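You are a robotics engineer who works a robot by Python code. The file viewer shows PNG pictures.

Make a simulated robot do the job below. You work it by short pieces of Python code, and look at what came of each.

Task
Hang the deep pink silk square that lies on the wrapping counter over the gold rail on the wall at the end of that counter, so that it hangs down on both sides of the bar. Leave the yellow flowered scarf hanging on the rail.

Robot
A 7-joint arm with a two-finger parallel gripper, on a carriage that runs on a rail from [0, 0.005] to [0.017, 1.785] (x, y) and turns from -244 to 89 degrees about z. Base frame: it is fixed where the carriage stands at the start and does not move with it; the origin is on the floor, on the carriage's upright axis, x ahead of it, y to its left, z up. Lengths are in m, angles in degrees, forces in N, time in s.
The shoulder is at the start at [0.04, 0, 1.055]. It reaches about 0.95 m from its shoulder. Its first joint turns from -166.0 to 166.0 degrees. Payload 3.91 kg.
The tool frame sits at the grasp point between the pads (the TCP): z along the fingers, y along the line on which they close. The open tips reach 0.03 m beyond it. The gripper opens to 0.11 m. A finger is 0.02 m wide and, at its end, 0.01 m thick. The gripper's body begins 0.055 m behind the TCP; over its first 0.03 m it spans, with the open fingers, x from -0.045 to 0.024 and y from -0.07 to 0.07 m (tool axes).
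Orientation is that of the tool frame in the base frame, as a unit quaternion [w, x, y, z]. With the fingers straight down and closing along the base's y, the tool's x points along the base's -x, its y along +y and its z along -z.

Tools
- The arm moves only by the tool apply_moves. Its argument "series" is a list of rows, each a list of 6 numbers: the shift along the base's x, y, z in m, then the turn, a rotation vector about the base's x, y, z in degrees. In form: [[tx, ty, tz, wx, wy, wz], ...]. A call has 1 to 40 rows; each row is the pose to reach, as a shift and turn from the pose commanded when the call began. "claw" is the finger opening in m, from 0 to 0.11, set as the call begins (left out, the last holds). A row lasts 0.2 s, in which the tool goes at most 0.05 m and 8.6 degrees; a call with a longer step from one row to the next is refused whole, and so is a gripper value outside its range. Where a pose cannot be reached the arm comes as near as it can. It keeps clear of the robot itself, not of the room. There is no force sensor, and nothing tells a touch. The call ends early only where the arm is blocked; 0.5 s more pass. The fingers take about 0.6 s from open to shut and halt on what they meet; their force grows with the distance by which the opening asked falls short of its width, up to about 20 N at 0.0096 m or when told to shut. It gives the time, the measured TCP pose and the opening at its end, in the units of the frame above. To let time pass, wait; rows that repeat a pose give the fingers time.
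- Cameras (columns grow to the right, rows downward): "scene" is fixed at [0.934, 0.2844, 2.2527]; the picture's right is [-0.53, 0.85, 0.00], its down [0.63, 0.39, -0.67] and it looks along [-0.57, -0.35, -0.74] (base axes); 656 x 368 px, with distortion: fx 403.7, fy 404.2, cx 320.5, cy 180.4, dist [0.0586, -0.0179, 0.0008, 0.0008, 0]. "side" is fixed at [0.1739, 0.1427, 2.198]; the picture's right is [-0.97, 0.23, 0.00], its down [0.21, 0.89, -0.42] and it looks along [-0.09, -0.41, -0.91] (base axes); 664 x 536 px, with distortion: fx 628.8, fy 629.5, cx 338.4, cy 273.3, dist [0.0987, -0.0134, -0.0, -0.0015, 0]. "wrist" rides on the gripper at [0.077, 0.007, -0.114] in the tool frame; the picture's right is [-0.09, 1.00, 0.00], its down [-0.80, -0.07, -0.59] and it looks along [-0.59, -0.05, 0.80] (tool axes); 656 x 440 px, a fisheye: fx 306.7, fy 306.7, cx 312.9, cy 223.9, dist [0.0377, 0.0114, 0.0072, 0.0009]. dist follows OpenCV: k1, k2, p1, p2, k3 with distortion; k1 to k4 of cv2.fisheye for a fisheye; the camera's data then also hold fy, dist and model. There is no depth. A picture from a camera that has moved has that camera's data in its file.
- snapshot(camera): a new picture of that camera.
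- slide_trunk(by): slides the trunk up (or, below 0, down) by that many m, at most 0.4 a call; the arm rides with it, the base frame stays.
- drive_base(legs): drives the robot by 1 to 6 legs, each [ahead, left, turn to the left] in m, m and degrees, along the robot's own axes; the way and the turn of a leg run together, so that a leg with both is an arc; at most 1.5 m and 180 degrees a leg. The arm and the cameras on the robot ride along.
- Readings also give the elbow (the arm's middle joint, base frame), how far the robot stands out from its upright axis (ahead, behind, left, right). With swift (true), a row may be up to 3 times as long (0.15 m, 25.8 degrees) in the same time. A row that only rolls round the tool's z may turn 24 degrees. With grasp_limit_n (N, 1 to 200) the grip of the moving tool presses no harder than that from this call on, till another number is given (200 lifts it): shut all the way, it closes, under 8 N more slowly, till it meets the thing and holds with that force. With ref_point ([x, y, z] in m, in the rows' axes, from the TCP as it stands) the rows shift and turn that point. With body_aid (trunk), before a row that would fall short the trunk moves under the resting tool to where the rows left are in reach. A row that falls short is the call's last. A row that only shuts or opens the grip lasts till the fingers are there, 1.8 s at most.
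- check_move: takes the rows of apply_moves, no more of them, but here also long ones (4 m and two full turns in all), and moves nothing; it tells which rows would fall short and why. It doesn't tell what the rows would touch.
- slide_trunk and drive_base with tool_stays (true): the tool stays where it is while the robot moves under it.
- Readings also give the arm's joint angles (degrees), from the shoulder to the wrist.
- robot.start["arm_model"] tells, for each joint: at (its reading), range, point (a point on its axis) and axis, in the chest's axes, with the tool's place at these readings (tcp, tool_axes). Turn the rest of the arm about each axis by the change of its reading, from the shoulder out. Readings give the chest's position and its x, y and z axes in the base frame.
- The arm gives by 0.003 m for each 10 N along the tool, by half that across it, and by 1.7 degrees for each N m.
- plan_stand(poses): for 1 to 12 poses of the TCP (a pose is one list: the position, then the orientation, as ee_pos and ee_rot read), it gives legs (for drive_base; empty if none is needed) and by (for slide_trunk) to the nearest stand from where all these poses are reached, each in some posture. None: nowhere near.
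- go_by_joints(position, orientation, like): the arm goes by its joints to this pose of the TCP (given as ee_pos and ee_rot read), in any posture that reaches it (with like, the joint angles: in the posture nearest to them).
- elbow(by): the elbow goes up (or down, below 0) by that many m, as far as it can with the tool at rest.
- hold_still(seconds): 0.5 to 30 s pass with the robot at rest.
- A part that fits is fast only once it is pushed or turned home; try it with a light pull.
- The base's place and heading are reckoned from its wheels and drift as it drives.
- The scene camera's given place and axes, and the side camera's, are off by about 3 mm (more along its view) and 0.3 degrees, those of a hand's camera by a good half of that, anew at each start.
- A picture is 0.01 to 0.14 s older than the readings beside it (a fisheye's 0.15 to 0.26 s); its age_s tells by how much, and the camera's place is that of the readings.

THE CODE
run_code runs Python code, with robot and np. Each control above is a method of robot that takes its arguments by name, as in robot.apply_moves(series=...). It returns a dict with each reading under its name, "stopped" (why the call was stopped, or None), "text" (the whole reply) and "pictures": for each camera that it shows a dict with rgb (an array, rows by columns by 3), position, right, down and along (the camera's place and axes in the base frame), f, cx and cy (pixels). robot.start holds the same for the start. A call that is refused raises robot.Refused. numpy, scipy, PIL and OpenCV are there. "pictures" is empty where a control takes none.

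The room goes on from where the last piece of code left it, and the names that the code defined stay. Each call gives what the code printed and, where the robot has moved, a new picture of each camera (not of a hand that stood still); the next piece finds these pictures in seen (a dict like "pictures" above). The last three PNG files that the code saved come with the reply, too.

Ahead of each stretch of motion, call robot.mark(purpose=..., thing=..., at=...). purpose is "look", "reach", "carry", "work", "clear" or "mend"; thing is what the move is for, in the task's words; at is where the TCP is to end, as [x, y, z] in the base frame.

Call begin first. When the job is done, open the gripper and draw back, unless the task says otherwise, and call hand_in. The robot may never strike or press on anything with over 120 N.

Request:
begin()

```text
The code runs in /workdir/runs/start0.
t: 0.0
ee_pos: [0.3005, -0.288, 0.9992]
ee_rot: [0.001, 0.0, 1.0, 0.0]
finger_gap: 0.11
joint angles: [34.3, 9.8, -14.8, 123.7, 3.4, 46.9, -51.2]
elbow: [0.117, -0.0628, 1.4223]
trunk travel left (down, up): [-0.5, 0.09]
robot x, y, heading: [-0.0035, 0.0001, -0.1]
stands out: [0.359, 0.209, 1.995, 0.358]
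chest position: [0.0006, 0.0005, 1.0551]
chest axes: [[1.0, 0.0, 0.0], [0.0, 1.0, 0.0], [0.0, 0.0, 1.0]]
at 0 s; pictures: scene, wrist, side
```

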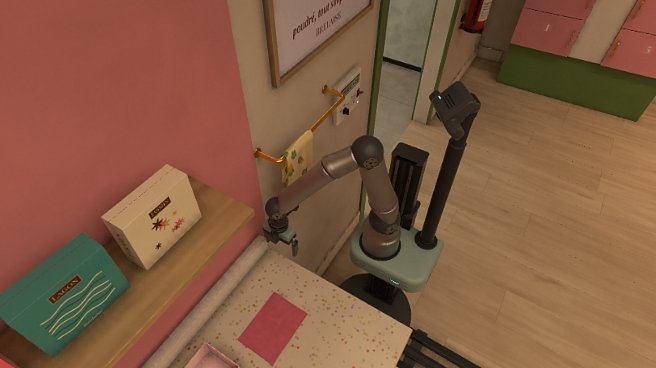

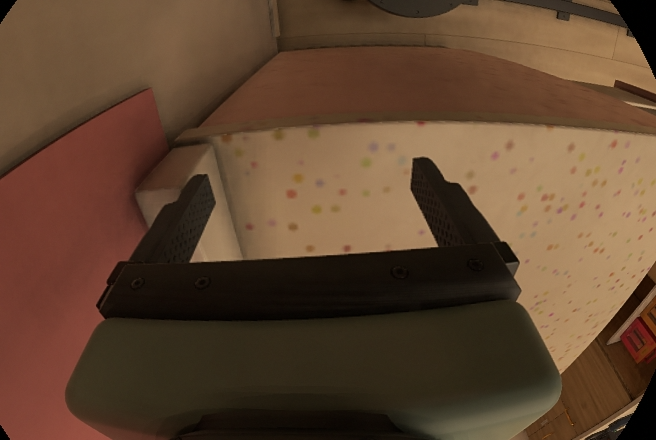

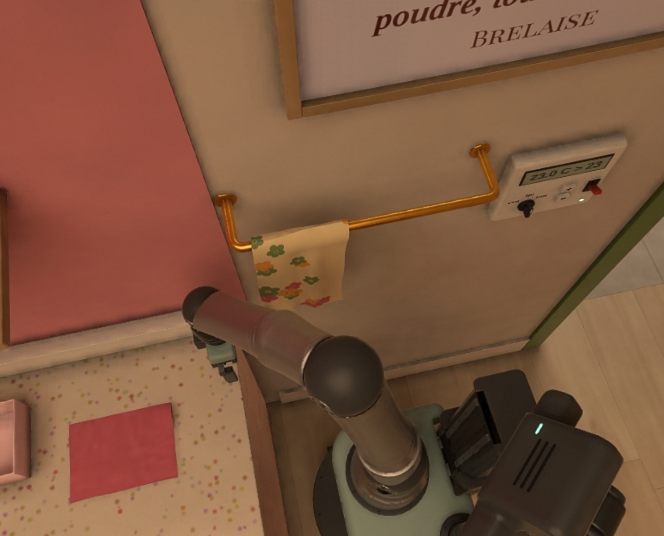

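```python
import numpy as np, cv2
from PIL import Image
s=robot.start
for k,v in s.items():
    if k!='pictures': print(k, v)
for c,p in s['pictures'].items():
    print(c,{k:v for k,v in p.items() if k!='rgb'})
    Image.fromarray(p['rgb']).save(f'/tmp/start_{c}.png')
def crop(rgb,x0,y0,x1,y1,sc,name):
    im=Image.fromarray(rgb).crop((x0,y0,x1,y1)).resize(((x1-x0)*sc,(y1-y0)*sc),Image.BICUBIC); im.save(name)
P=s['pictures']
crop(P['scene']['rgb'],180,60,440,368,4,'a.png')
crop(P['side']['rgb'],180,110,540,340,4,'b.png')
crop(P['side']['rgb'],0,280,300,536,4,'c.png')
```

```text
stopped None
text t: 0.0
ee_pos: [0.3005, -0.288, 0.9992]
ee_rot: [0.001, 0.0, 1.0, 0.0]
finger_gap: 0.11
joint angles: [34.3, 9.8, -14.8, 123.7, 3.4, 46.9, -51.2]
elbow: [0.117, -0.0628, 1.4223]
trunk travel left (down, up): [-0.5, 0.09]
robot x, y, heading: [-0.0035, 0.0001, -0.1]
stands out: [0.359, 0.209, 1.995, 0.358]
chest position: [0.0006, 0.0005, 1.0551]
chest axes: [[1.0, 0.0, 0.0], [0.0, 1.0, 0.0], [0.0, 0.0, 1.0]]
t 0.0
ee_pos [0.3005, -0.288, 0.9992]
ee_rot [0.001, 0.0, 1.0, 0.0]
finger_gap 0.11
joint angles [34.3, 9.8, -14.8, 123.7, 3.4, 46.9, -51.2]
elbow [0.117, -0.0628, 1.4223]
trunk travel left (down, up) [-0.5, 0.09]
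robot x, y, heading [-0.0035, 0.0001, -0.1]
stands out [0.359, 0.209, 1.995, 0.358]
chest position [0.0006, 0.0005, 1.0551]
chest axes [[1.0, 0.0, 0.0], [0.0, 1.0, 0.0], [0.0, 0.0, 1.0]]
arm_model {'at': [34.31, 9.77, -14.8, 123.66, 3.4, 46.93, -51.23], 'range': [[-164.0, 164.0], [-84.0, 118.0], [-147.0, 147.0], [2.0, 147.0], [-164.0, 164.0], [-115.0, 115.0], [-172.0, 172.0]], 'point': [[0.04, 0.0, -0.16], [0.04, 0.0, 0.0], [0.056, -0.0109, 0.1123], [0.1176, -0.0646, 0.3683], [0.1882, -0.1489, 0.3172], [0.3002, -0.2883, 0.15], [0.3002, -0.2883, 0.08]], 'axis': [[0.0, 0.0, -1.0], [0.5636, 0.826, 0.0], [0.1402, -0.0956, 0.9855], [0.7529, 0.6568, -0.0433], [0.4575, -0.5696, -0.6828], [0.7796, 0.6263, 0.0], [0.0001, -0.0001, -1.0]], 'slides': [False, False, False, False, False, False, False], 'tcp': [0.3002, -0.2884, -0.055], 'tool_axes': [[-1.0, -0.0001, -0.0001], [-0.0001, 1.0, -0.0001], [0.0001, -0.0001, -1.0]]}
scene {'position': array([0.934 , 0.2844, 2.2527]), 'right': array([-0.5253,  0.8509,  0.    ]), 'down': array([ 0.6285,  0.388 , -0.6741]), 'along': array([-0.5736, -0.3541, -0.7387]), 'f': 403.7, 'cx': 320.5, 'cy': 180.4, 'fy': 404.2, 'dist': array([ 0.0586, -0.0179,  0.0008,  0.0008,  0.    ]), 'model': 'radial', 'age_s': 0.086}
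wrist {'position': array([ 0.2242, -0.2797,  1.1132]), 'right': array([ 8.740e-02,  9.961e-01, -2.000e-04]), 'down': array([ 0.8012, -0.0702,  0.5942]), 'along': array([ 0.592 , -0.0521, -0.8043]), 'f': 306.7, 'cx': 312.9, 'cy': 223.9, 'fy': 306.7, 'dist': array([0.0377, 0.0114, 0.0072, 0.0009]), 'model': 'fisheye', 'age_s': 0.2}
side {'position': array([0.1739, 0.1427, 2.198 ]), 'right': array([-0.9738,  0.2274,  0.    ]), 'down': array([ 0.2067,  0.8853, -0.4166]), 'along': array([-0.0947, -0.4057, -0.9091]), 'f': 628.8, 'cx': 338.4, 'cy': 273.3, 'fy': 629.5, 'dist': array([ 0.0987, -0.0134, -0.    , -0.0015,  0.    ]), 'model': 'radial', 'age_s': 0.085}
at 0 s; pictures: a.png, b.png, c.png
```

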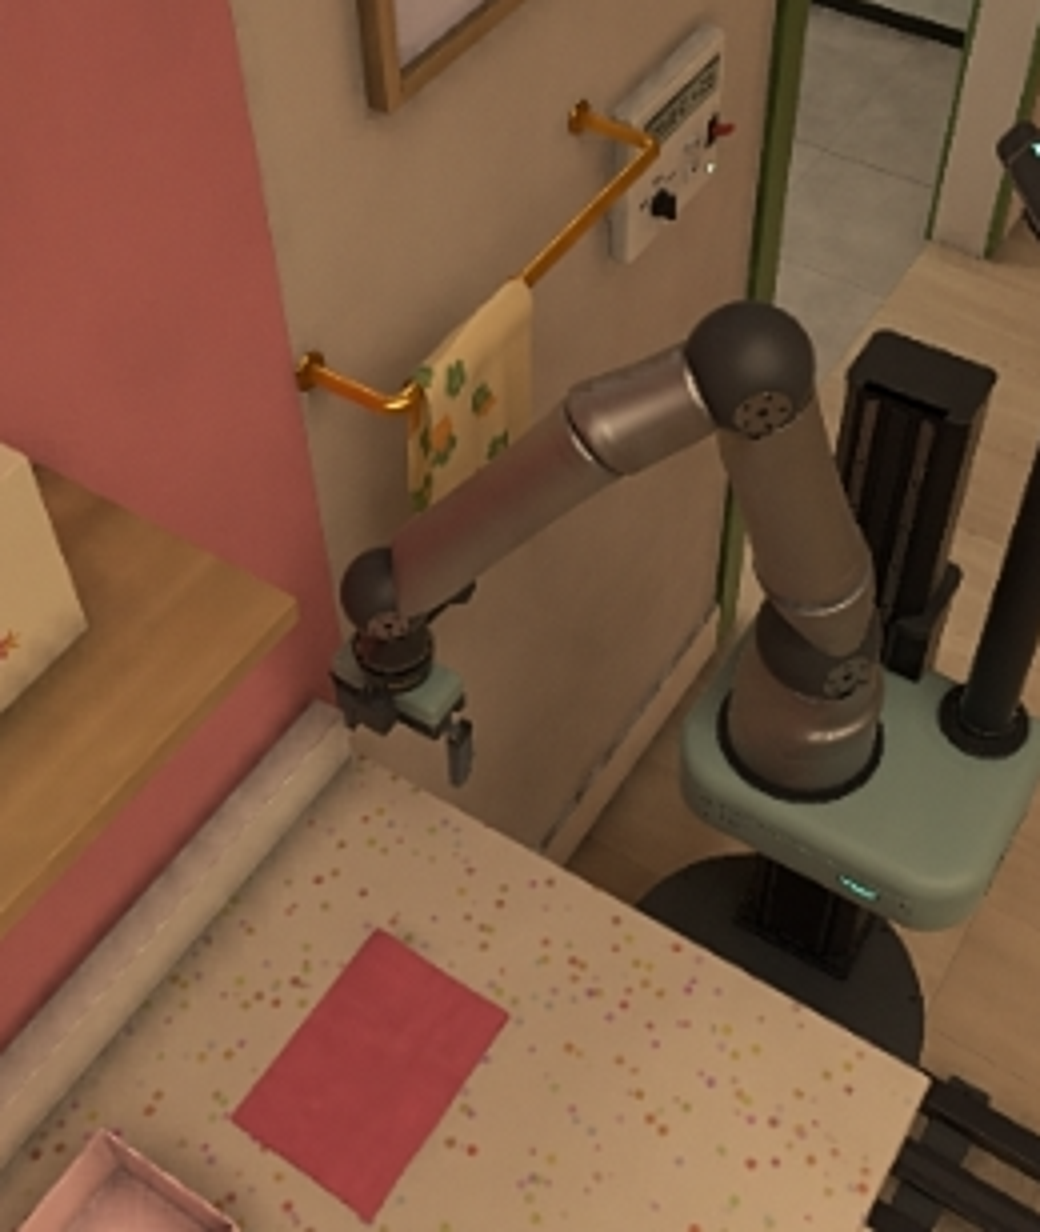

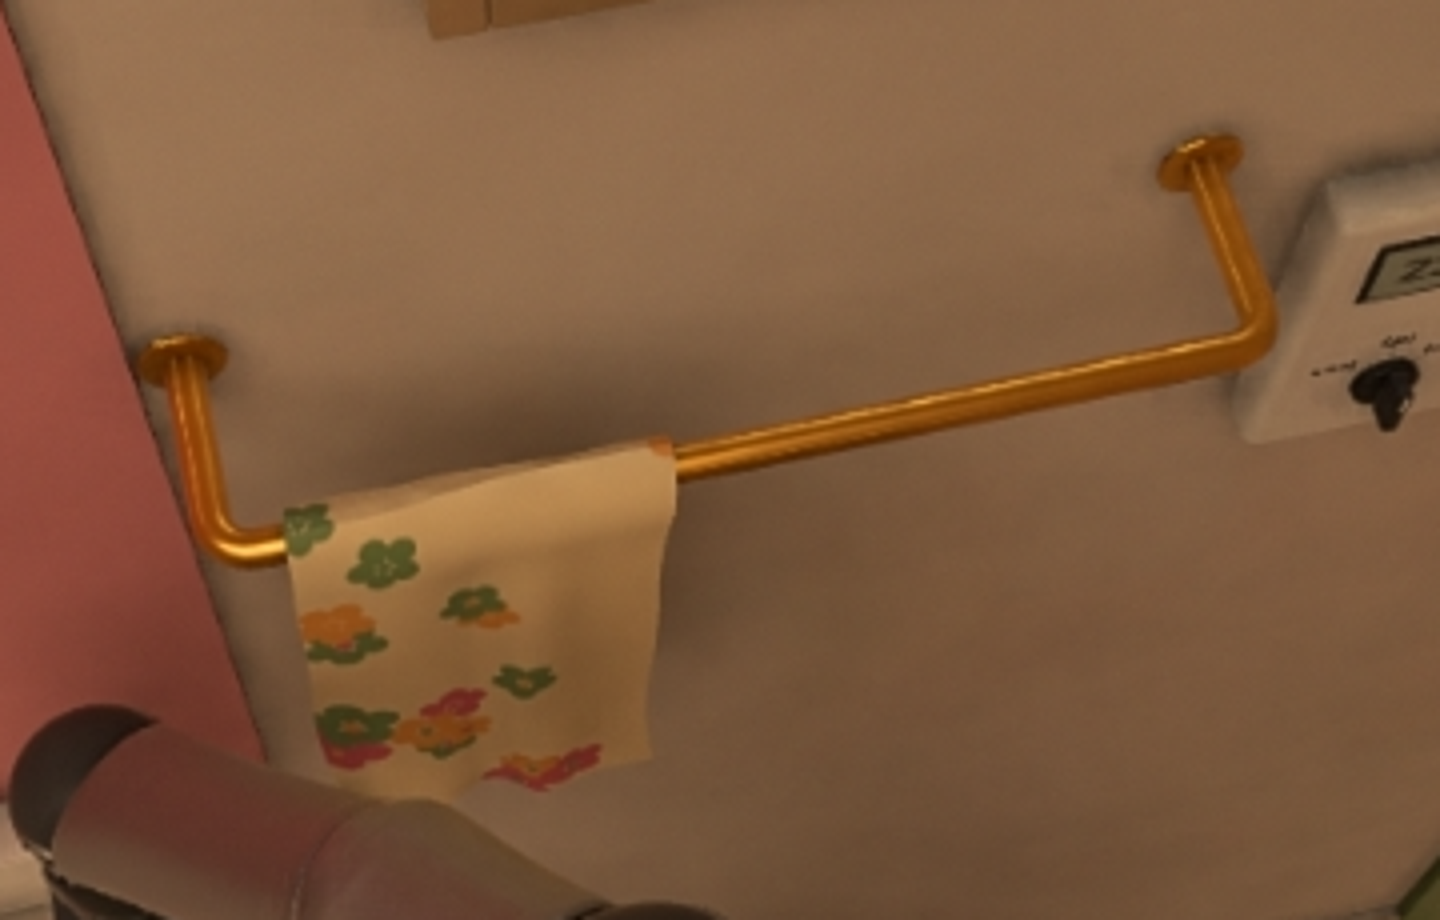

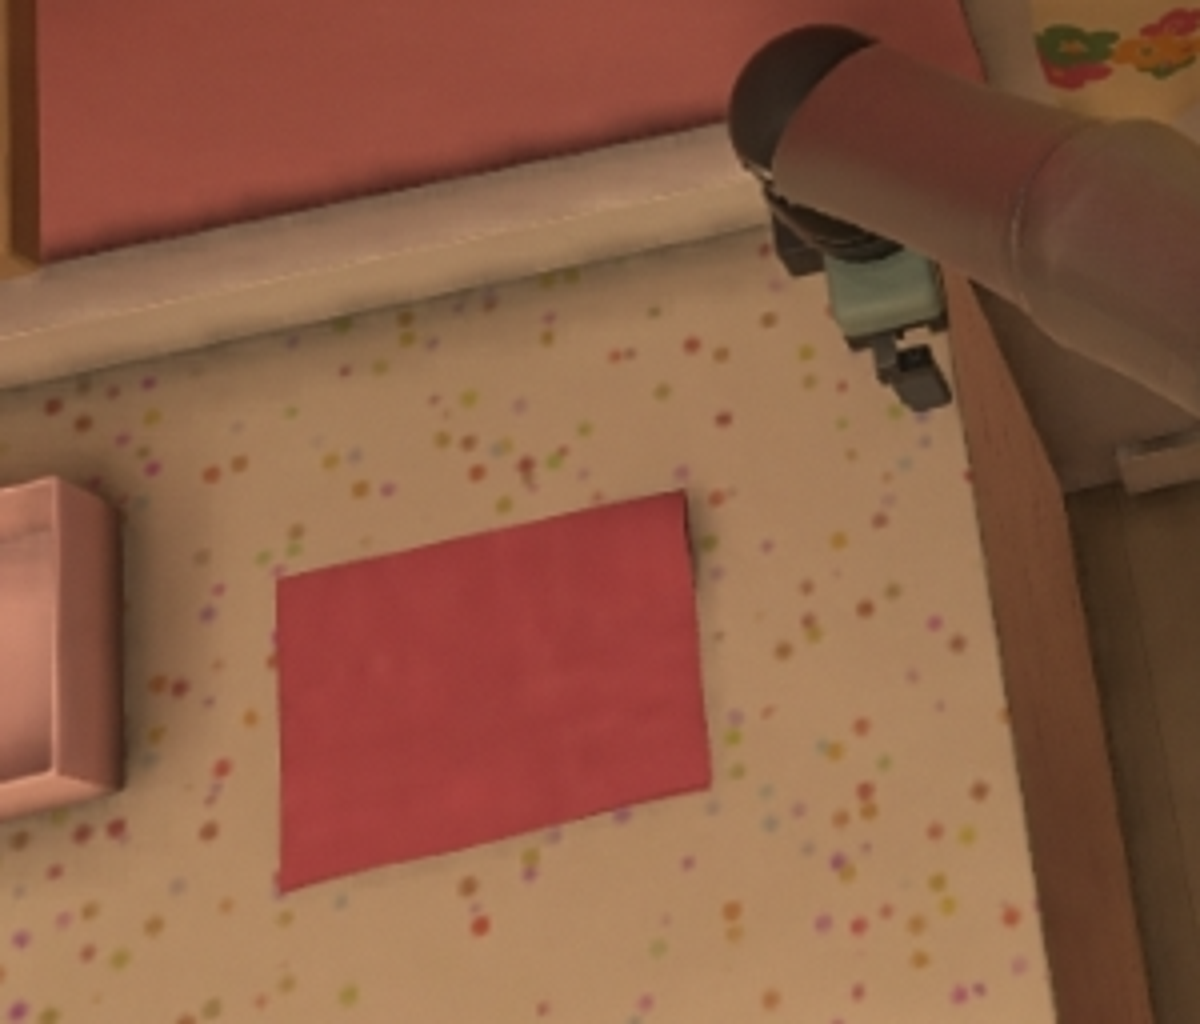

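```python
def Kof(p): return np.array([[p['f'],0,p['cx']],[0,p.get('fy',p['f']),p['cy']],[0,0,1.]])
def ray(p,uv):
    pt=np.array([[uv]],float)
    if p['model']=='fisheye': n=cv2.fisheye.undistortPoints(pt,Kof(p),np.array(p['dist'],float))[0,0]
    else: n=cv2.undistortPoints(pt,Kof(p),np.array(p['dist'],float))[0,0]
    d=n[0]*np.array(p['right'])+n[1]*np.array(p['down'])+np.array(p['along'])
    return np.array(p['position']),d/np.linalg.norm(d)
def proj(p,X):
    X=np.atleast_2d(np.array(X,float))-p['position']
    c=np.stack([X@p['right'],X@p['down'],X@p['along']],1)
    if p['model']=='fisheye':
        r=np.hypot(c[:,0],c[:,1]); th=np.arctan2(r,c[:,2]); k=p['dist']
        td=th*(1+k[0]*th**2+k[1]*th**4+k[2]*th**6+k[3]*th**8)
        return np.stack([p['f']*td*c[:,0]/r+p['cx'],p['fy']*td*c[:,1]/r+p['cy']],1)
    return cv2.projectPoints(c,np.zeros(3),np.zeros(3),Kof(p),np.array(p['dist'],float))[0][:,0]
def tri(*obs):
    A=np.zeros((3,3));b=np.zeros(3);R=[]
    for p,uv in obs:
        o,d=ray(p,uv);M=np.eye(3)-np.outer(d,d);A+=M;b+=M@o;R.append((o,M))
    X=np.linalg.solve(A,b)
    return X,[round(float(np.linalg.norm(M@(X-o))),4) for o,M in R]
def onplane(p,uv,ax,val):
    o,d=ray(p,uv);return o+d*(val-o[ax])/d[ax]
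def cp(u,v,x0,y0,sc): return (x0+u/sc-0.5,y0+v/sc-0.5)
A=lambda u,v:cp(u,v,180,60,4)
B=lambda u,v:cp(u,v,180,110,4)
C=lambda u,v:cp(u,v,0,280,4)
np.set_printoptions(precision=4,suppress=True)
S,D=P['scene'],P['side']
pairs={'c1':(A(379,927),C(686,490)),'c2':(A(511,1016),C(711,787)),'c3':(A(369,1223),C(280,893)),'c4':(A(231,1116),C(277,578)),
'flangeL':(A(309,371),B(183,361)),'flangeR':(A(580,117),B(1200,162)),'bendL':(A(398,404),B(232,548)),'bendR':(A(651,149),B(1255,338)),
'scarfR':(A(524,282),B(675,455)),'scarfL':(A(415,390),B(287,535)),'box':(A(104,1131),C(56,478)),'frame':(A(385,112),B(455,35))}
for k,(a,b) in pairs.items(): print(k,*tri((S,a),(D,b)))
```

```text
c1 [ 0.4362 -0.2234  0.9106] [0.0052, 0.0052]
c2 [ 0.4414 -0.0788  0.9049] [0.0048, 0.0048]
c3 [ 0.6411 -0.0818  0.9054] [0.0038, 0.0038]
c4 [ 0.6347 -0.2278  0.9113] [0.0049, 0.0049]
flangeL [ 0.2286 -0.3994  1.3413] [0.004, 0.004]
flangeR [-0.1894 -0.3961  1.3414] [0.0054, 0.0054]
bendL [ 0.2235 -0.3133  1.3433] [0.0034, 0.0034]
bendR [-0.1869 -0.3155  1.3357] [0.0048, 0.0048]
scarfR [ 0.0513 -0.307   1.3505] [0.0066, 0.0066]
scarfL [ 0.2022 -0.3132  1.3424] [0.0047, 0.0047]
box [ 0.7087 -0.2815  0.9745] [0.0056, 0.0056]
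frame [ 0.1105 -0.3879  1.5242] [0.0019, 0.0019]
at 0 s; pictures: none, as the robot has not moved
```

```python
def snapavg(cam,n=6):
    acc=[];p=None
    for i in range(n):
        r=robot.snapshot(camera=cam)
        p=r['pictures'][cam] if 'pictures' in r else r
        acc.append(p['rgb'].astype(np.float32))
    q=dict(p);q['rgb']=np.clip(np.mean(acc,0)+0.5,0,255).astype(np.uint8);return q
S0=snapavg('scene');D0=snapavg('side');W0=snapavg('wrist')
print(robot.snapshot(camera='side')['text'])
def crop(rgb,x0,y0,x1,y1,sc,name,gain=1.0):
    a=np.clip(rgb.astype(float)*gain,0,255).astype(np.uint8)
    im=Image.fromarray(a).crop((x0,y0,x1,y1)).resize(((x1-x0)*sc,(y1-y0)*sc),Image.BICUBIC); im.save(name)
crop(S0['rgb'],200,220,380,368,7,'a.png',1.4)
crop(D0['rgb'],120,310,280,500,7,'b.png',1.4)
crop(W0['rgb'],130,60,656,300,3,'c.png',1.4)
```

```text
taken
at 0 s; pictures: a.png, b.png, c.png
```

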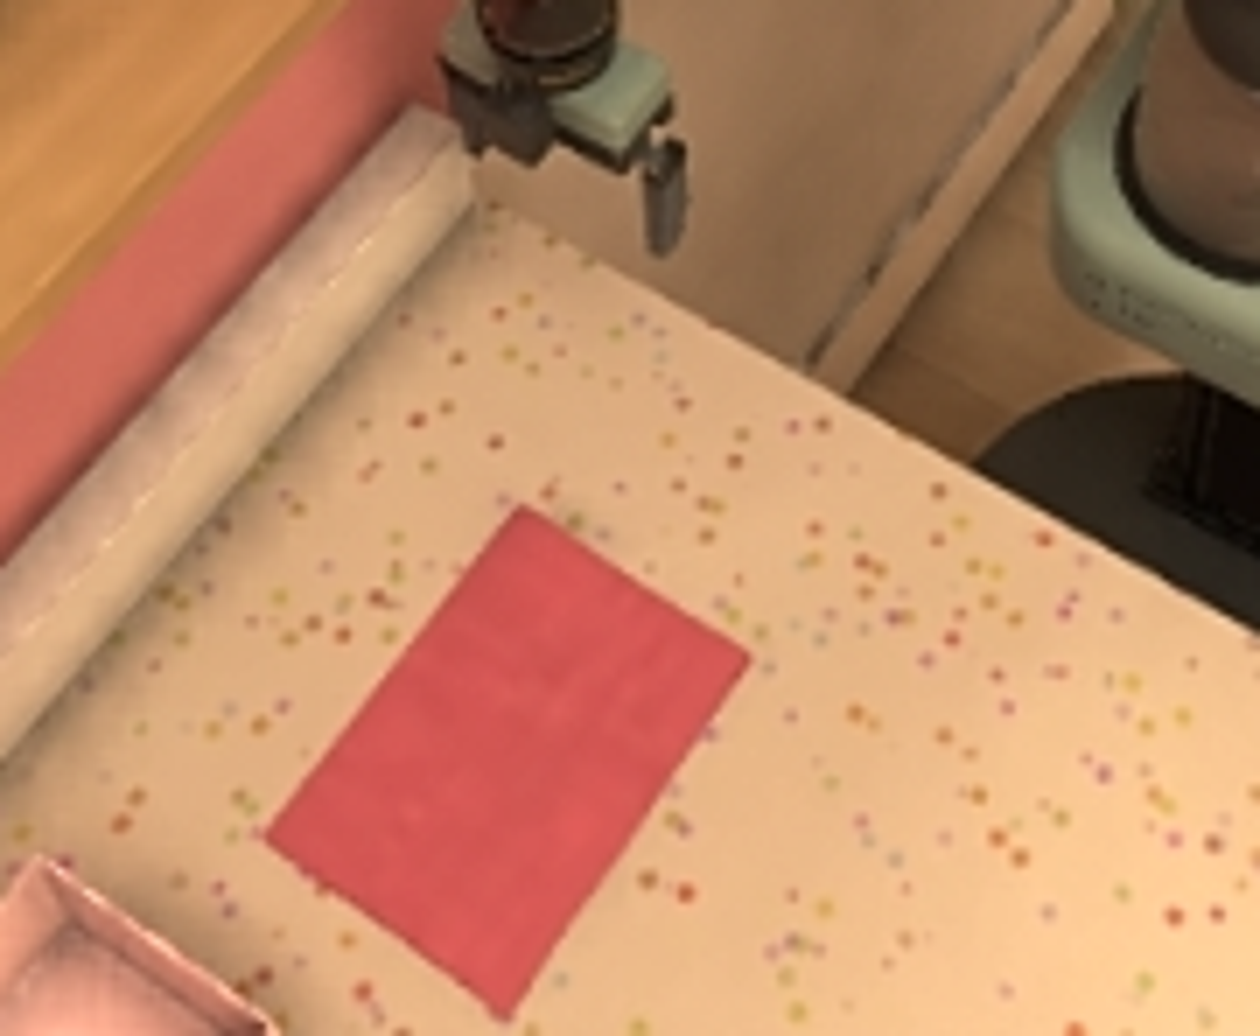

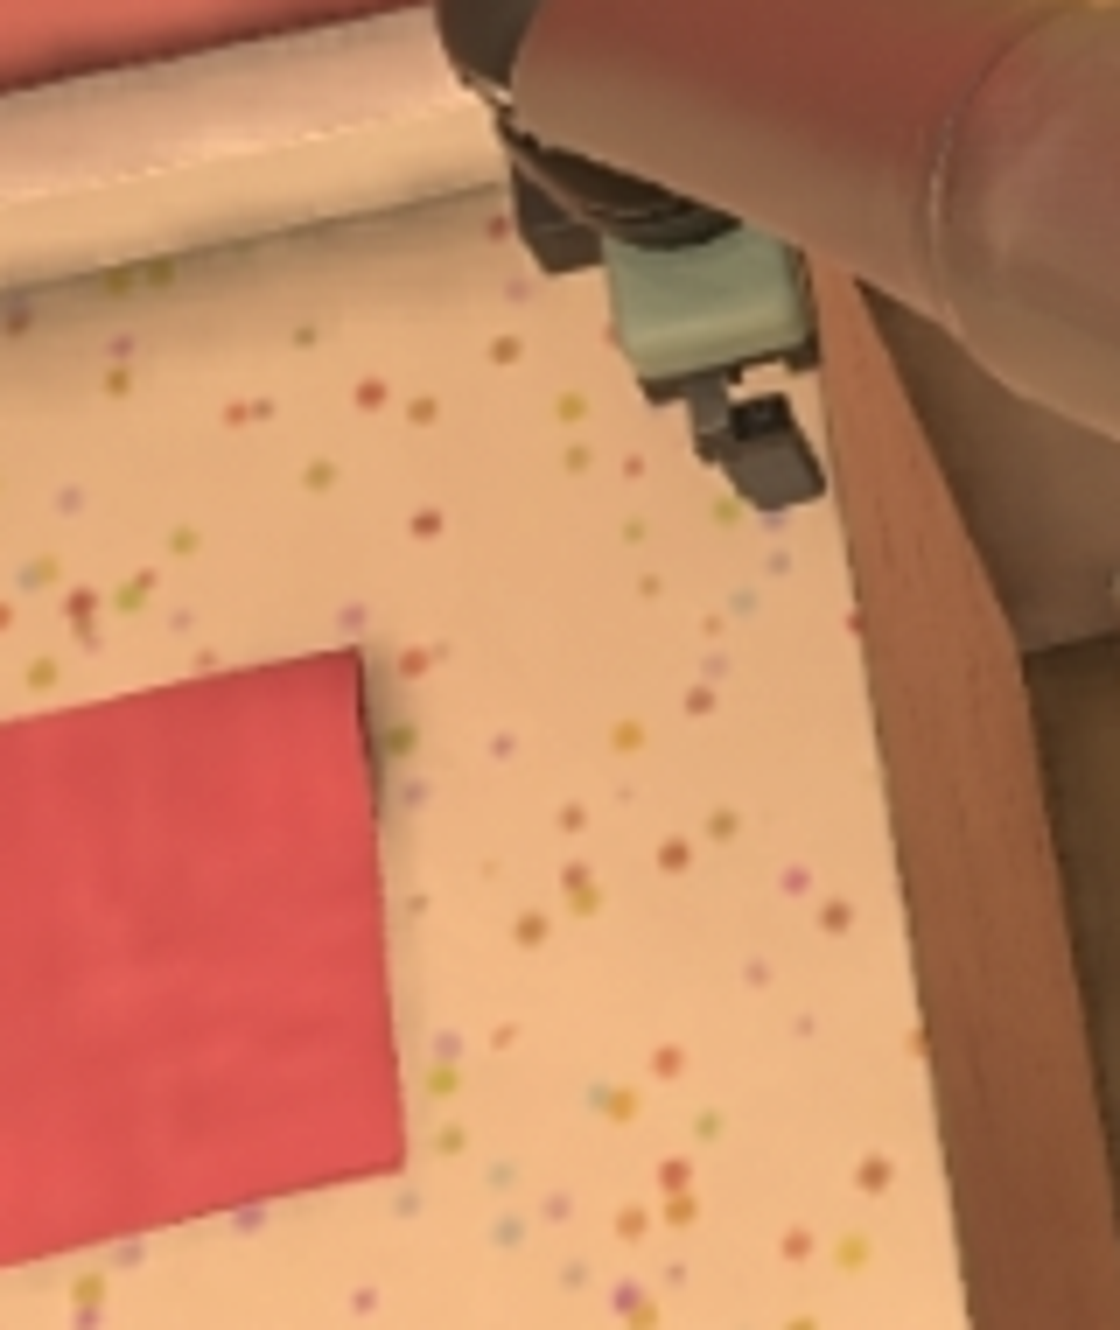

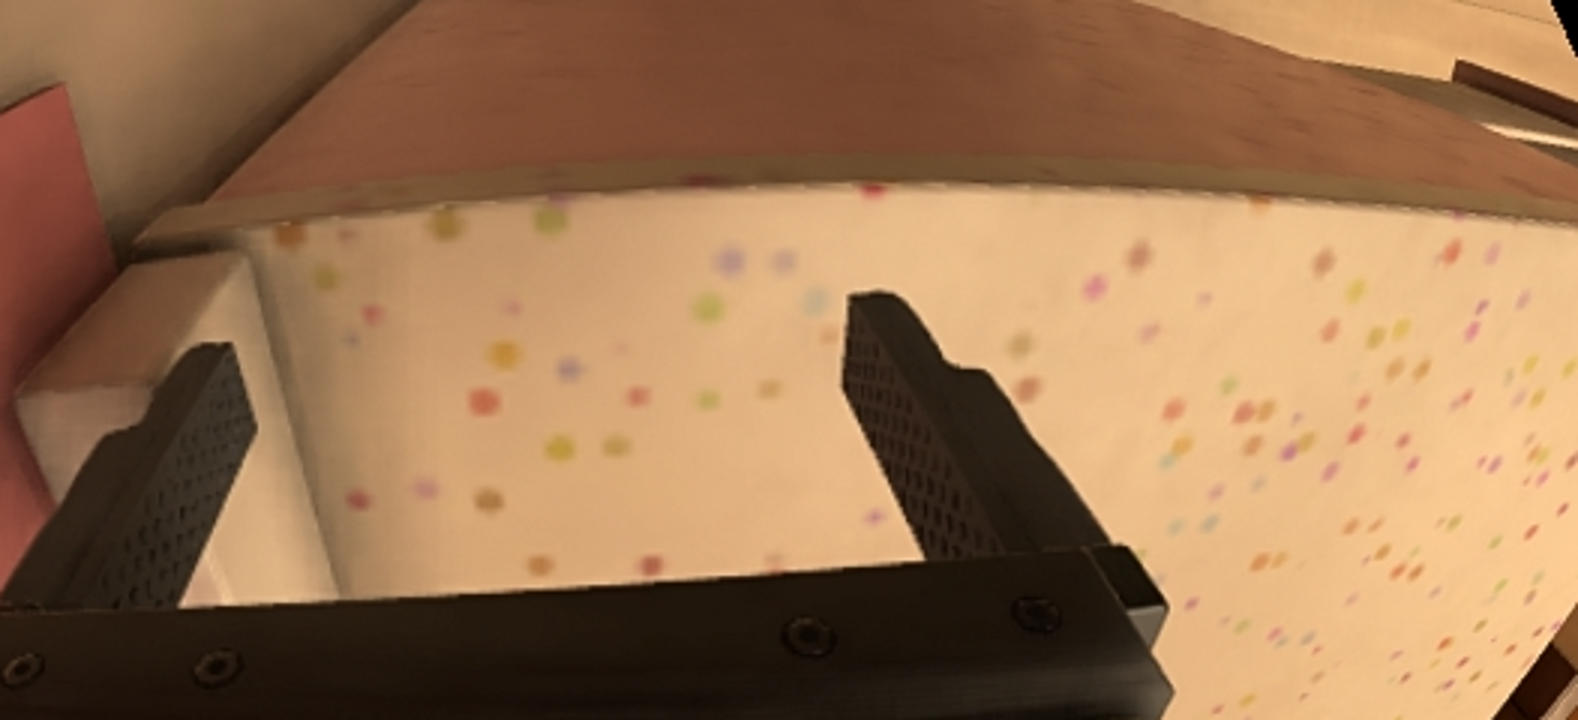

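```python
from scipy import ndimage as ndi
from scipy.optimize import least_squares
from scipy.spatial.transform import Rotation as Rot
def rect(p,z,x0,x1,y0,y1,res=0.001):
    xs=np.arange(x0,x1,res);ys=np.arange(y0,y1,res)
    X,Y=np.meshgrid(xs,ys)
    uv=proj(p,np.stack([X.ravel(),Y.ravel(),np.full(X.size,z)],1)).astype(np.float32).reshape(X.shape+(2,))
    return cv2.remap(p['rgb'],uv[...,0],uv[...,1],cv2.INTER_CUBIC)
ims=[rect(p,0.905,0.25,0.72,-0.40,0.2) for p in (S0,D0,W0)]
Image.fromarray(np.clip(np.hstack(ims)*1.4,0,255).astype(np.uint8)).save('a.png')
```

```text
at 0 s; pictures: a.png
```

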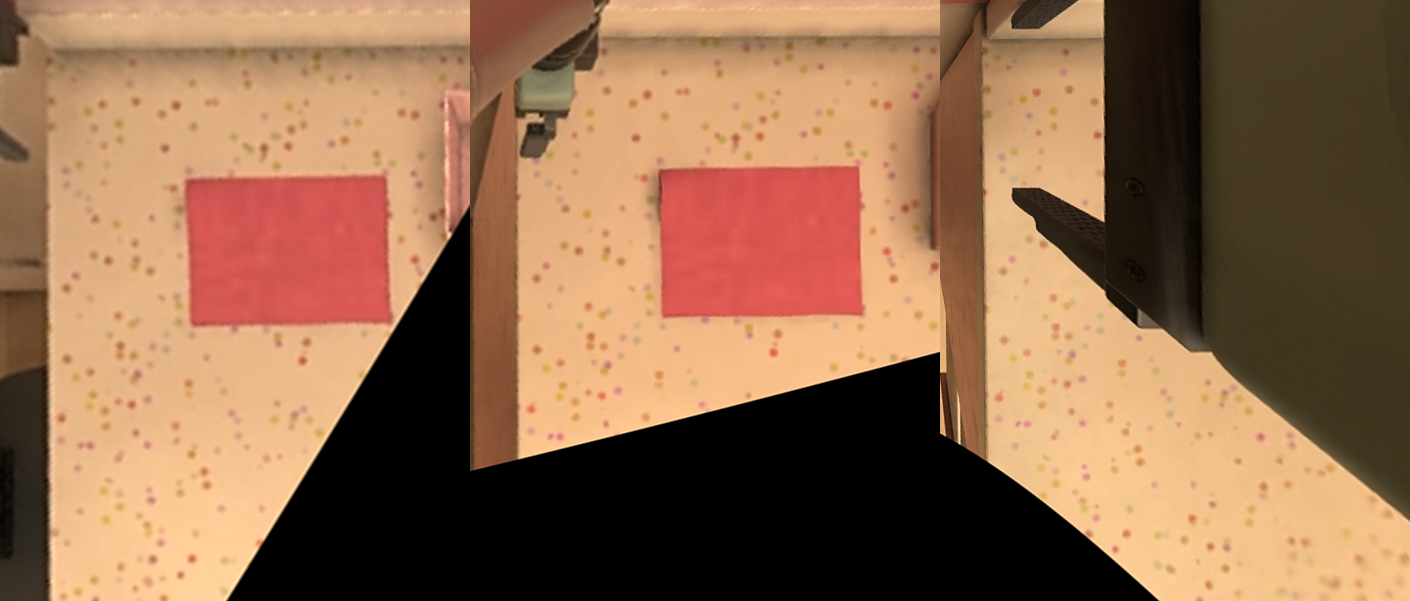

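```python
X0,X1,Y0,Y1=0.25,0.72,-0.40,0.2
def hp(im):
    g=im.astype(np.float32); 
    l=np.log(g+5)
    return np.stack([ndi.gaussian_filter(l[...,k],1.5)-ndi.gaussian_filter(l[...,k],7) for k in range(3)],-1).astype(np.float32)
def match(a,b,u,v,h=18,s=16):
    if min(u,v)-h-s<0 or u+h+s>=a.shape[1] or v+h+s>=a.shape[0]: return None
    t=a[v-h:v+h+1,u-h:u+h+1];w=b[v-h-s:v+h+s+1,u-h-s:u+h+s+1]
    r=cv2.matchTemplate(w,t,cv2.TM_CCOEFF_NORMED)
    j,i=np.unravel_index(r.argmax(),r.shape)
    if r.max()<0.8 or min(i,j)==0 or max(i,j)==2*s: return None
    di=0.5*(r[j,i-1]-r[j,i+1])/(r[j,i-1]-2*r[j,i]+r[j,i+1]);dj=0.5*(r[j-1,i]-r[j+1,i])/(r[j-1,i]-2*r[j,i]+r[j+1,i])
    return (u+i-s+di,v+j-s+dj,r.max())
def valid(im):
    g=im.astype(float); m=(g[...,1]>95)&(g[...,0]>130)&(g[...,1]/np.maximum(g[...,0],1)>0.70)
    m=ndi.binary_closing(m,iterations=5); return m
H=[hp(i) for i in ims];V=[valid(i) for i in ims]
cams=[S0,D0,W0]
tracks=[]
for v in range(70,580,22):
  for u in range(72,430,22):
    if not V[0][v-20:v+21,u-20:u+21].all(): continue
    t={0:(u,v)}
    for k in (1,2):
        m=match(H[0],H[k],u,v)
        if m and V[k][int(m[1])-18:int(m[1])+19,int(m[0])-18:int(m[0])+19].all(): t[k]=m[:2]
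    if len(t)>1: tracks.append({k:proj(cams[k],[X0+a*0.001,Y0+b*0.001,0.905])[0] for k,(a,b) in t.items()})
print(len(tracks),sum(2 in t for t in tracks),sum(1 in t for t in tracks))
def adj(p,d):
    R=Rot.from_rotvec(d[3:6]).as_matrix();q=dict(p)
    q['position']=p['position']+d[:3]
    for k in('right','down','along'): q[k]=R@p[k]
    return q
extra=[pairs[k] for k in ('flangeL','flangeR','bendL','bendR','box')]
def res(x):
    cs=[adj(cams[k],x[6*k:6*k+6]) for k in range(3)];z=x[18];r=[]
    for k,(sp,sa) in enumerate([(0.003,0.3),(0.003,0.3),(0.0017,0.17)]):
        r+=list(x[6*k:6*k+3]/sp)+list(x[6*k+3:6*k+6]/np.radians(sa))
    for t in tracks:
        pts=np.array([onplane(cs[k],uv,2,z)[:2] for k,uv in t.items()])
        r+=list(((pts-pts.mean(0))/0.0006).ravel())
    for a,b in extra:
        o1,d1=ray(cs[0],a);o2,d2=ray(cs[1],b);n=np.cross(d1,d2);r.append((o1-o2)@n/np.linalg.norm(n)/0.002)
    return np.array(r)
x=np.zeros(19);x[18]=0.905
sol=least_squares(res,x,loss='soft_l1',x_scale=0.003)
print(sol.x[:18].reshape(3,6),sol.x[18],np.std(sol.fun[18:]))
cov=np.linalg.inv(sol.jac.T@sol.jac);print('sd z',np.sqrt(cov[18,18]))
S1,D1,W1=[adj(cams[k],sol.x[6*k:6*k+6]) for k in range(3)]
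for k,(a,b) in pairs.items(): print(k,*tri((S1,a),(D1,b)))
print('shelf',tri((S1,A(296,600)),(D1,(3,345))))
```

```text
110 13 102
[[-0.0028 -0.0009  0.0018 -0.0067  0.0009  0.0023]
 [-0.0001 -0.0031  0.0001  0.0004  0.0034 -0.0031]
 [ 0.0008  0.0012 -0.0006 -0.0107 -0.0012 -0.0004]] 0.9052126106462486 1.0950886190228317
sd z 0.002968734251292378
c1 [ 0.4313 -0.2314  0.9111] [0.0003, 0.0003]
c2 [ 0.4366 -0.0863  0.9063] [0.0003, 0.0003]
c3 [ 0.6364 -0.0897  0.9051] [0.0003, 0.0003]
c4 [ 0.6301 -0.2363  0.9101] [0.0005, 0.0005]
flangeL [ 0.2244 -0.4059  1.3438] [0.0005, 0.0005]
flangeR [-0.1936 -0.4023  1.345 ] [0.0003, 0.0003]
bendL [ 0.2196 -0.3194  1.3463] [0.0008, 0.0008]
bendR [-0.1903 -0.3211  1.34  ] [0.0001, 0.0001]
scarfR [ 0.0476 -0.3128  1.354 ] [0.0021, 0.0021]
scarfL [ 0.1983 -0.3192  1.3453] [0.0004, 0.0004]
box [ 0.7044 -0.2904  0.9726] [0.0013, 0.0013]
frame [ 0.107  -0.3933  1.5277] [0.0023, 0.0023]
shelf (array([ 0.4957, -0.1822,  1.4804]), [0.0018, 0.0018])
at 0 s; pictures: none, as the robot has not moved
```

```python
def edge_x(p,xa,xb,ys,z=0.905):
    out=[]
    xs=np.arange(xa,xb,0.0002)
    for y in ys:
        pr=[]
        for dy in (-0.002,0,0.002):
            uv=proj(p,np.stack([xs,np.full_like(xs,y+dy),np.full_like(xs,z)],1)).astype(np.float32)
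            pr.append(cv2.remap(p['rgb'].astype(np.float32),uv[None,:,0],uv[None,:,1],cv2.INTER_CUBIC)[0])
        g=np.mean(pr,0)[:,1]
        d=np.abs(ndi.gaussian_filter1d(g,6,order=1));out.append(xs[d.argmax()])
    return np.array(out)
ys=np.arange(-0.225,-0.09,0.01)
for xa,xb in((0.42,0.45),(0.62,0.65)):
    a=edge_x(S1,xa,xb,ys);b=edge_x(D1,xa,xb,ys)
    ta=(a-S1['position'][0])/(S1['position'][2]-0.905);tb=(b-D1['position'][0])/(D1['position'][2]-0.905)
    h=(b-a)/(tb-ta)
    print(np.c_[ys,a,b,h*1000])
im=[rect(p,0.905,0.40,0.67,-0.27,-0.06,0.0004) for p in (S1,D1)]
a=np.hstack(im).astype(float)
g=a[...,0]; g=np.clip((g-145)*8,0,255)
Image.fromarray(np.vstack([np.clip(a*1.4,0,255),np.repeat(g[...,None],3,2)]).astype(np.uint8)).save('a.png')
```

```text
[[-0.225   0.4296  0.4322  4.5491]
 [-0.215   0.4298  0.4326  4.8976]
 [-0.205   0.4308  0.432   2.1034]
 [-0.195   0.4312  0.4306 -1.0543]
 [-0.185   0.432   0.4324  0.7019]
 [-0.175   0.4326  0.4342  2.8028]
 [-0.165   0.433   0.434   1.7531]
 [-0.155   0.4336  0.4346  1.753 ]
 [-0.145   0.4338  0.4354  2.8026]
 [-0.135   0.4338  0.4354  2.8026]
 [-0.125   0.4342  0.4358  2.8025]
 [-0.115   0.4344  0.4354  1.753 ]
 [-0.105   0.434   0.4354  2.4529]
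 [-0.095   0.4346  0.4356  1.7529]]
[[ -0.225    0.633    0.633    0.    ]
 [ -0.215    0.6334   0.6334   0.    ]
 [ -0.205    0.634    0.6344   0.6939]
 [ -0.195    0.6338   0.6342   0.6939]
 [ -0.185    0.6334   0.6338   0.6939]
 [ -0.175    0.6334   0.6338   0.6939]
 [ -0.165    0.634    0.6338  -0.3472]
 [ -0.155    0.6336   0.634    0.6939]
 [ -0.145    0.6342   0.6342   0.    ]
 [ -0.135    0.635    0.6348  -0.3472]
 [ -0.125    0.6346   0.635    0.6939]
 [ -0.115    0.6354   0.6354   0.    ]
 [ -0.105    0.6358   0.6358   0.    ]
 [ -0.095    0.6474   0.6384 -15.8003]]
at 0 s; pictures: a.png
```

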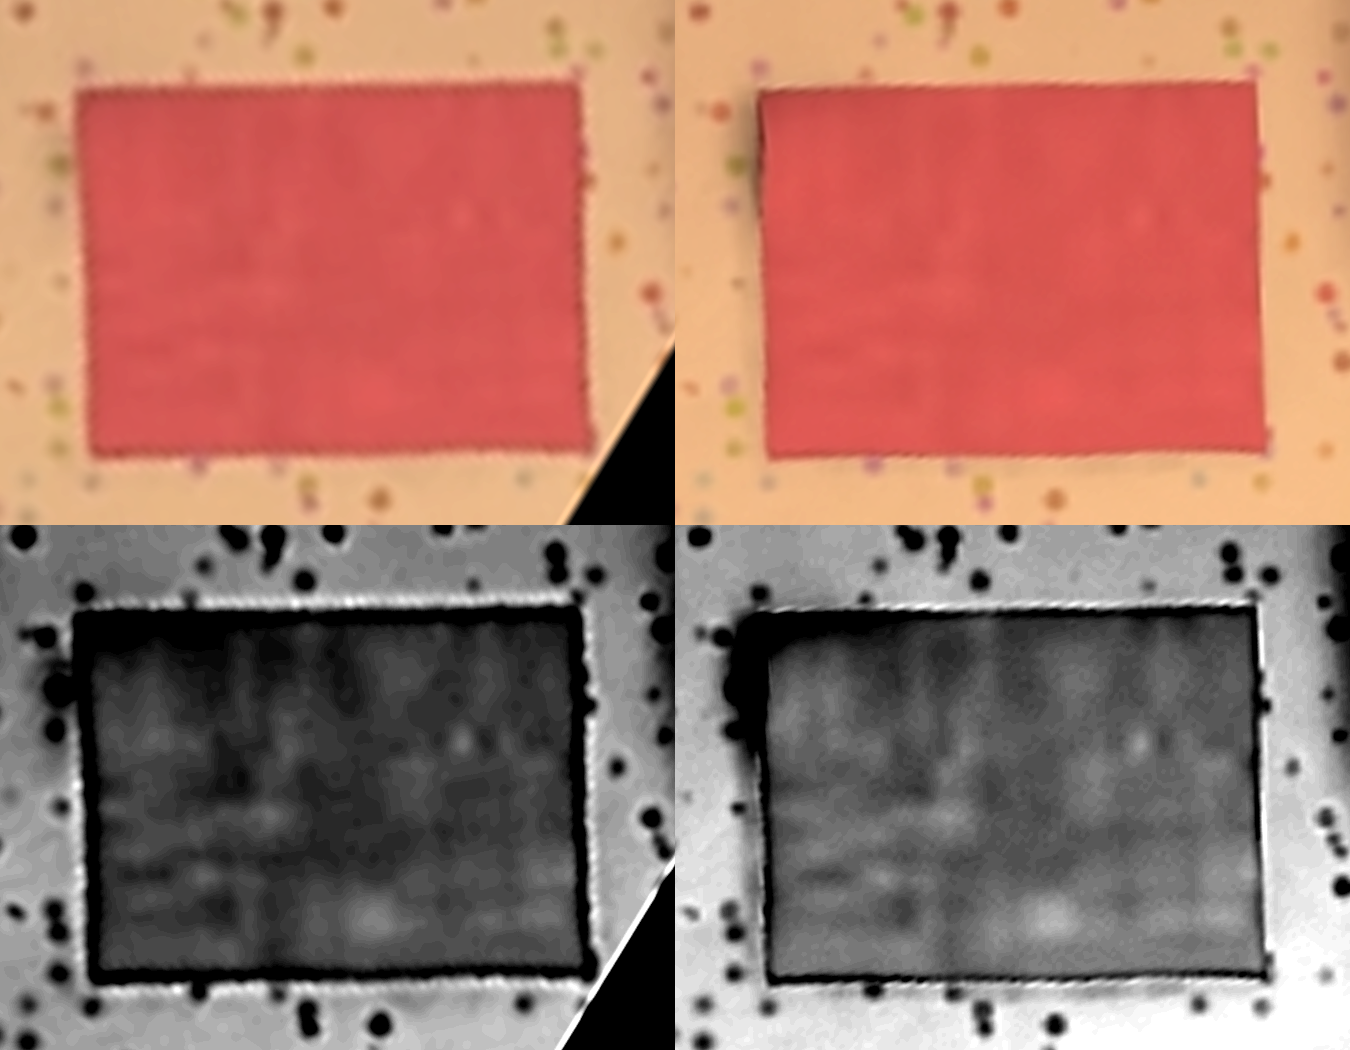

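```python
from scipy.spatial.transform import Slerp
def q2R(q): return Rot.from_quat([q[1],q[2],q[3],q[0]])
def R2q(R): x,y,z,w=R.as_quat(); return [float(w),float(x),float(y),float(z)]
R0=Rot.from_matrix(np.diag([-1.,1,-1]))
cmd={'p':np.array([0.3005,-0.288,1.0]),'R':R0}
def rows_from(poses):
    return [[float(v) for v in list(p-cmd['p'])+list(np.degrees((R*cmd['R'].inv()).as_rotvec()))] for p,R in poses]
def line(p1,R1=None,n=None,vmax=0.035,wmax=7.0,p0=None,Ra=None):
    p0=cmd['p'] if p0 is None else p0;Ra=cmd['R'] if Ra is None else Ra
    p1=np.array(p1,float);R1=Ra if R1 is None else R1
    rv=(R1*Ra.inv()).as_rotvec()
    if n is None: n=int(max(2,np.ceil(1.3*max(np.linalg.norm(p1-p0)/vmax,np.degrees(np.linalg.norm(rv))/wmax))))
    t=np.arange(1,n+1)/n;s=0.5*t+0.5*(3*t**2-2*t**3)
    return [(p0+(p1-p0)*a,Rot.from_rotvec(rv*a)*Ra) for a in s]
def go(poses,**kw):
    r=robot.apply_moves(series=rows_from(poses),**kw)
    cmd['p'],cmd['R']=poses[-1][0].copy(),poses[-1][1]
    print(r['text']);print('stopped',r['stopped'],'err mm',(np.array(r['ee_pos'])-cmd['p'])*1000)
    return r
tgt=[0.38,-0.205,0.98]
robot.mark(purpose='reach',thing='deep pink silk square',at=tgt)
r=go(line(tgt))
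Wb=snapavg('wrist',4)
crop(Wb['rgb'],200,130,560,290,4,'a.png',1.5)
```

```text
t: 1.6
ee_pos: [0.3804, -0.2051, 0.9779]
ee_rot: [0.001, 0.0, 1.0, 0.0]
finger_gap: 0.11
joint angles: [22.9, 12.9, -9.0, 123.5, 2.8, 43.8, -33.7]
elbow: [0.1498, -0.0509, 1.4171]
joints allow a turn about the tool's z of: [260.0, -150.0]
trunk travel left (down, up): [-0.5, 0.09]
robot x, y, heading: [-0.0035, 0.0001, -0.1]
stands out: [0.44, 0.209, 1.995, 0.275]
chest position: [0.0006, 0.0005, 1.0551]
chest axes: [[1.0, 0.0, 0.0], [0.0, 1.0, 0.0], [0.0, 0.0, 1.0]]
stopped None err mm [ 0.4 -0.1 -2.1]
at 2 s; pictures: scene, wrist, side, a.png
```

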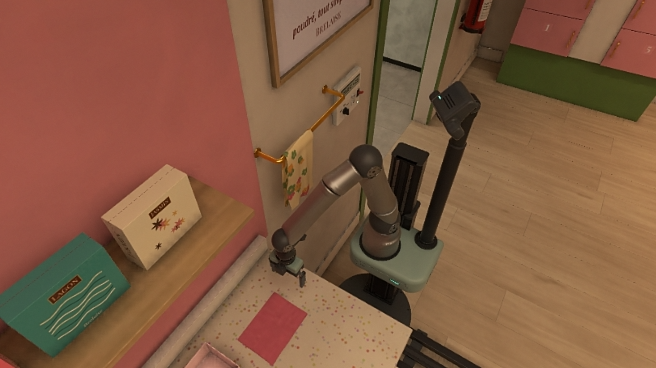

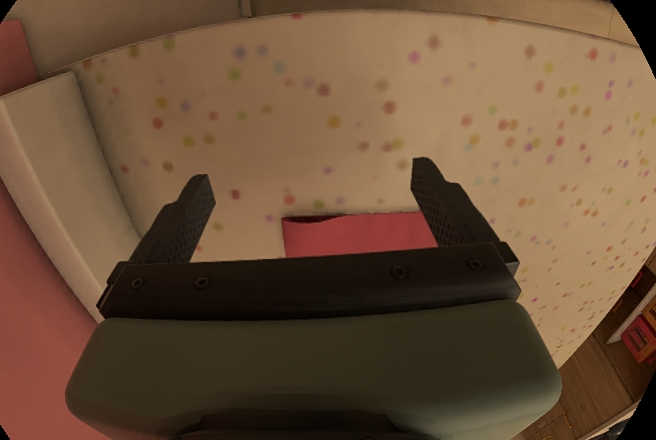

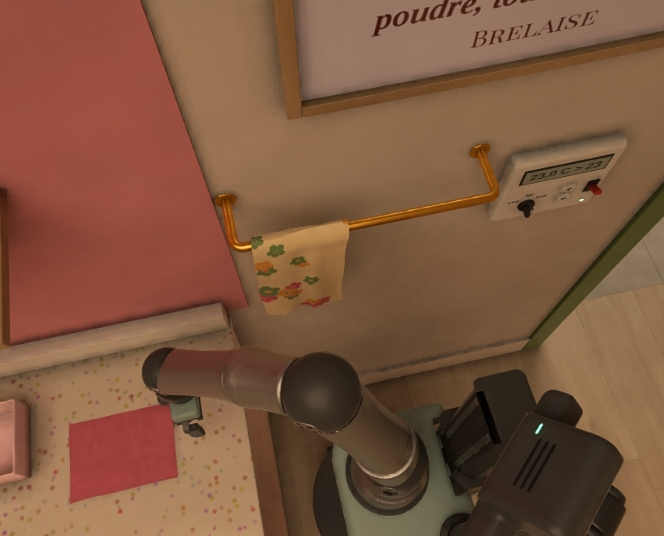

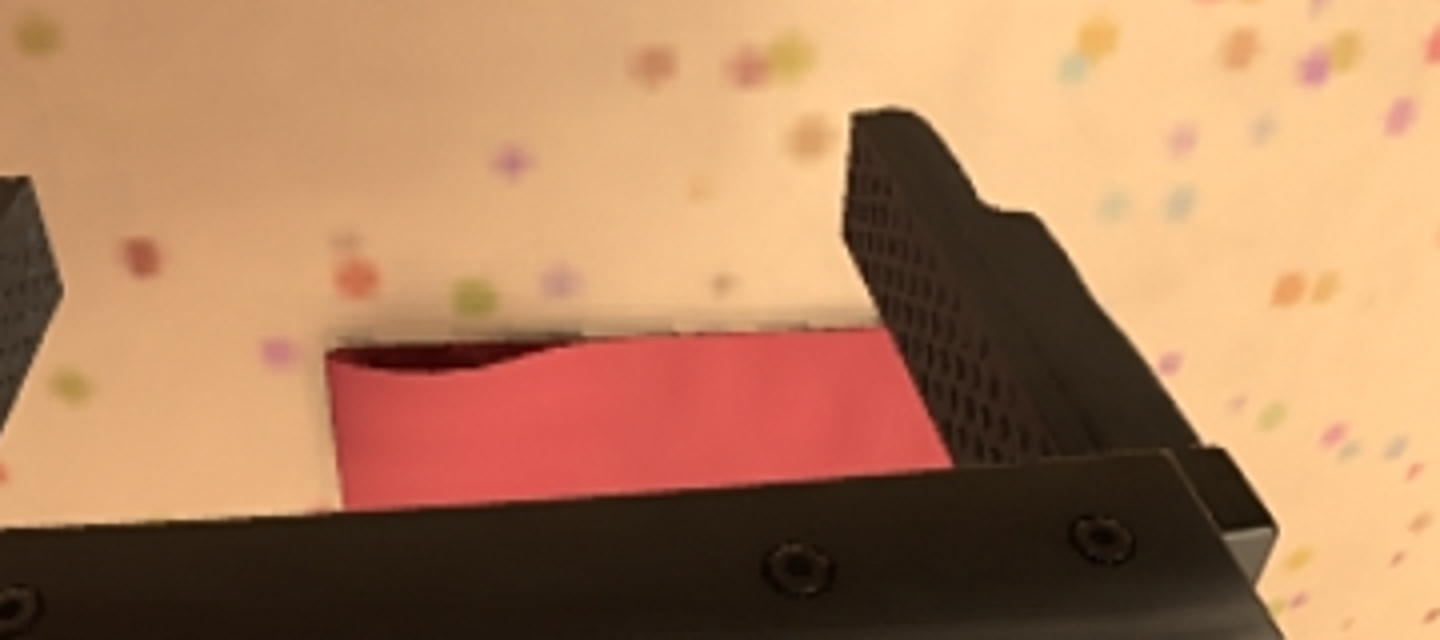

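```python
Wb=snapavg('wrist',12)
a=Wb['rgb'].astype(float)
g=np.clip(255*(a/200)**0.6,0,255).astype(np.uint8)
crop(g,272,198,362,238,16,'a.png')
crop(g,345,195,435,235,16,'b.png')
im=rect(Wb,0.905,0.40,0.47,-0.25,-0.07,0.000125)
Image.fromarray(np.clip(255*(im.transpose(1,0,2)/200.)**0.7,0,255).astype(np.uint8)).save('c.png')
```

```text
at 2 s; pictures: a.png, b.png, c.png
```

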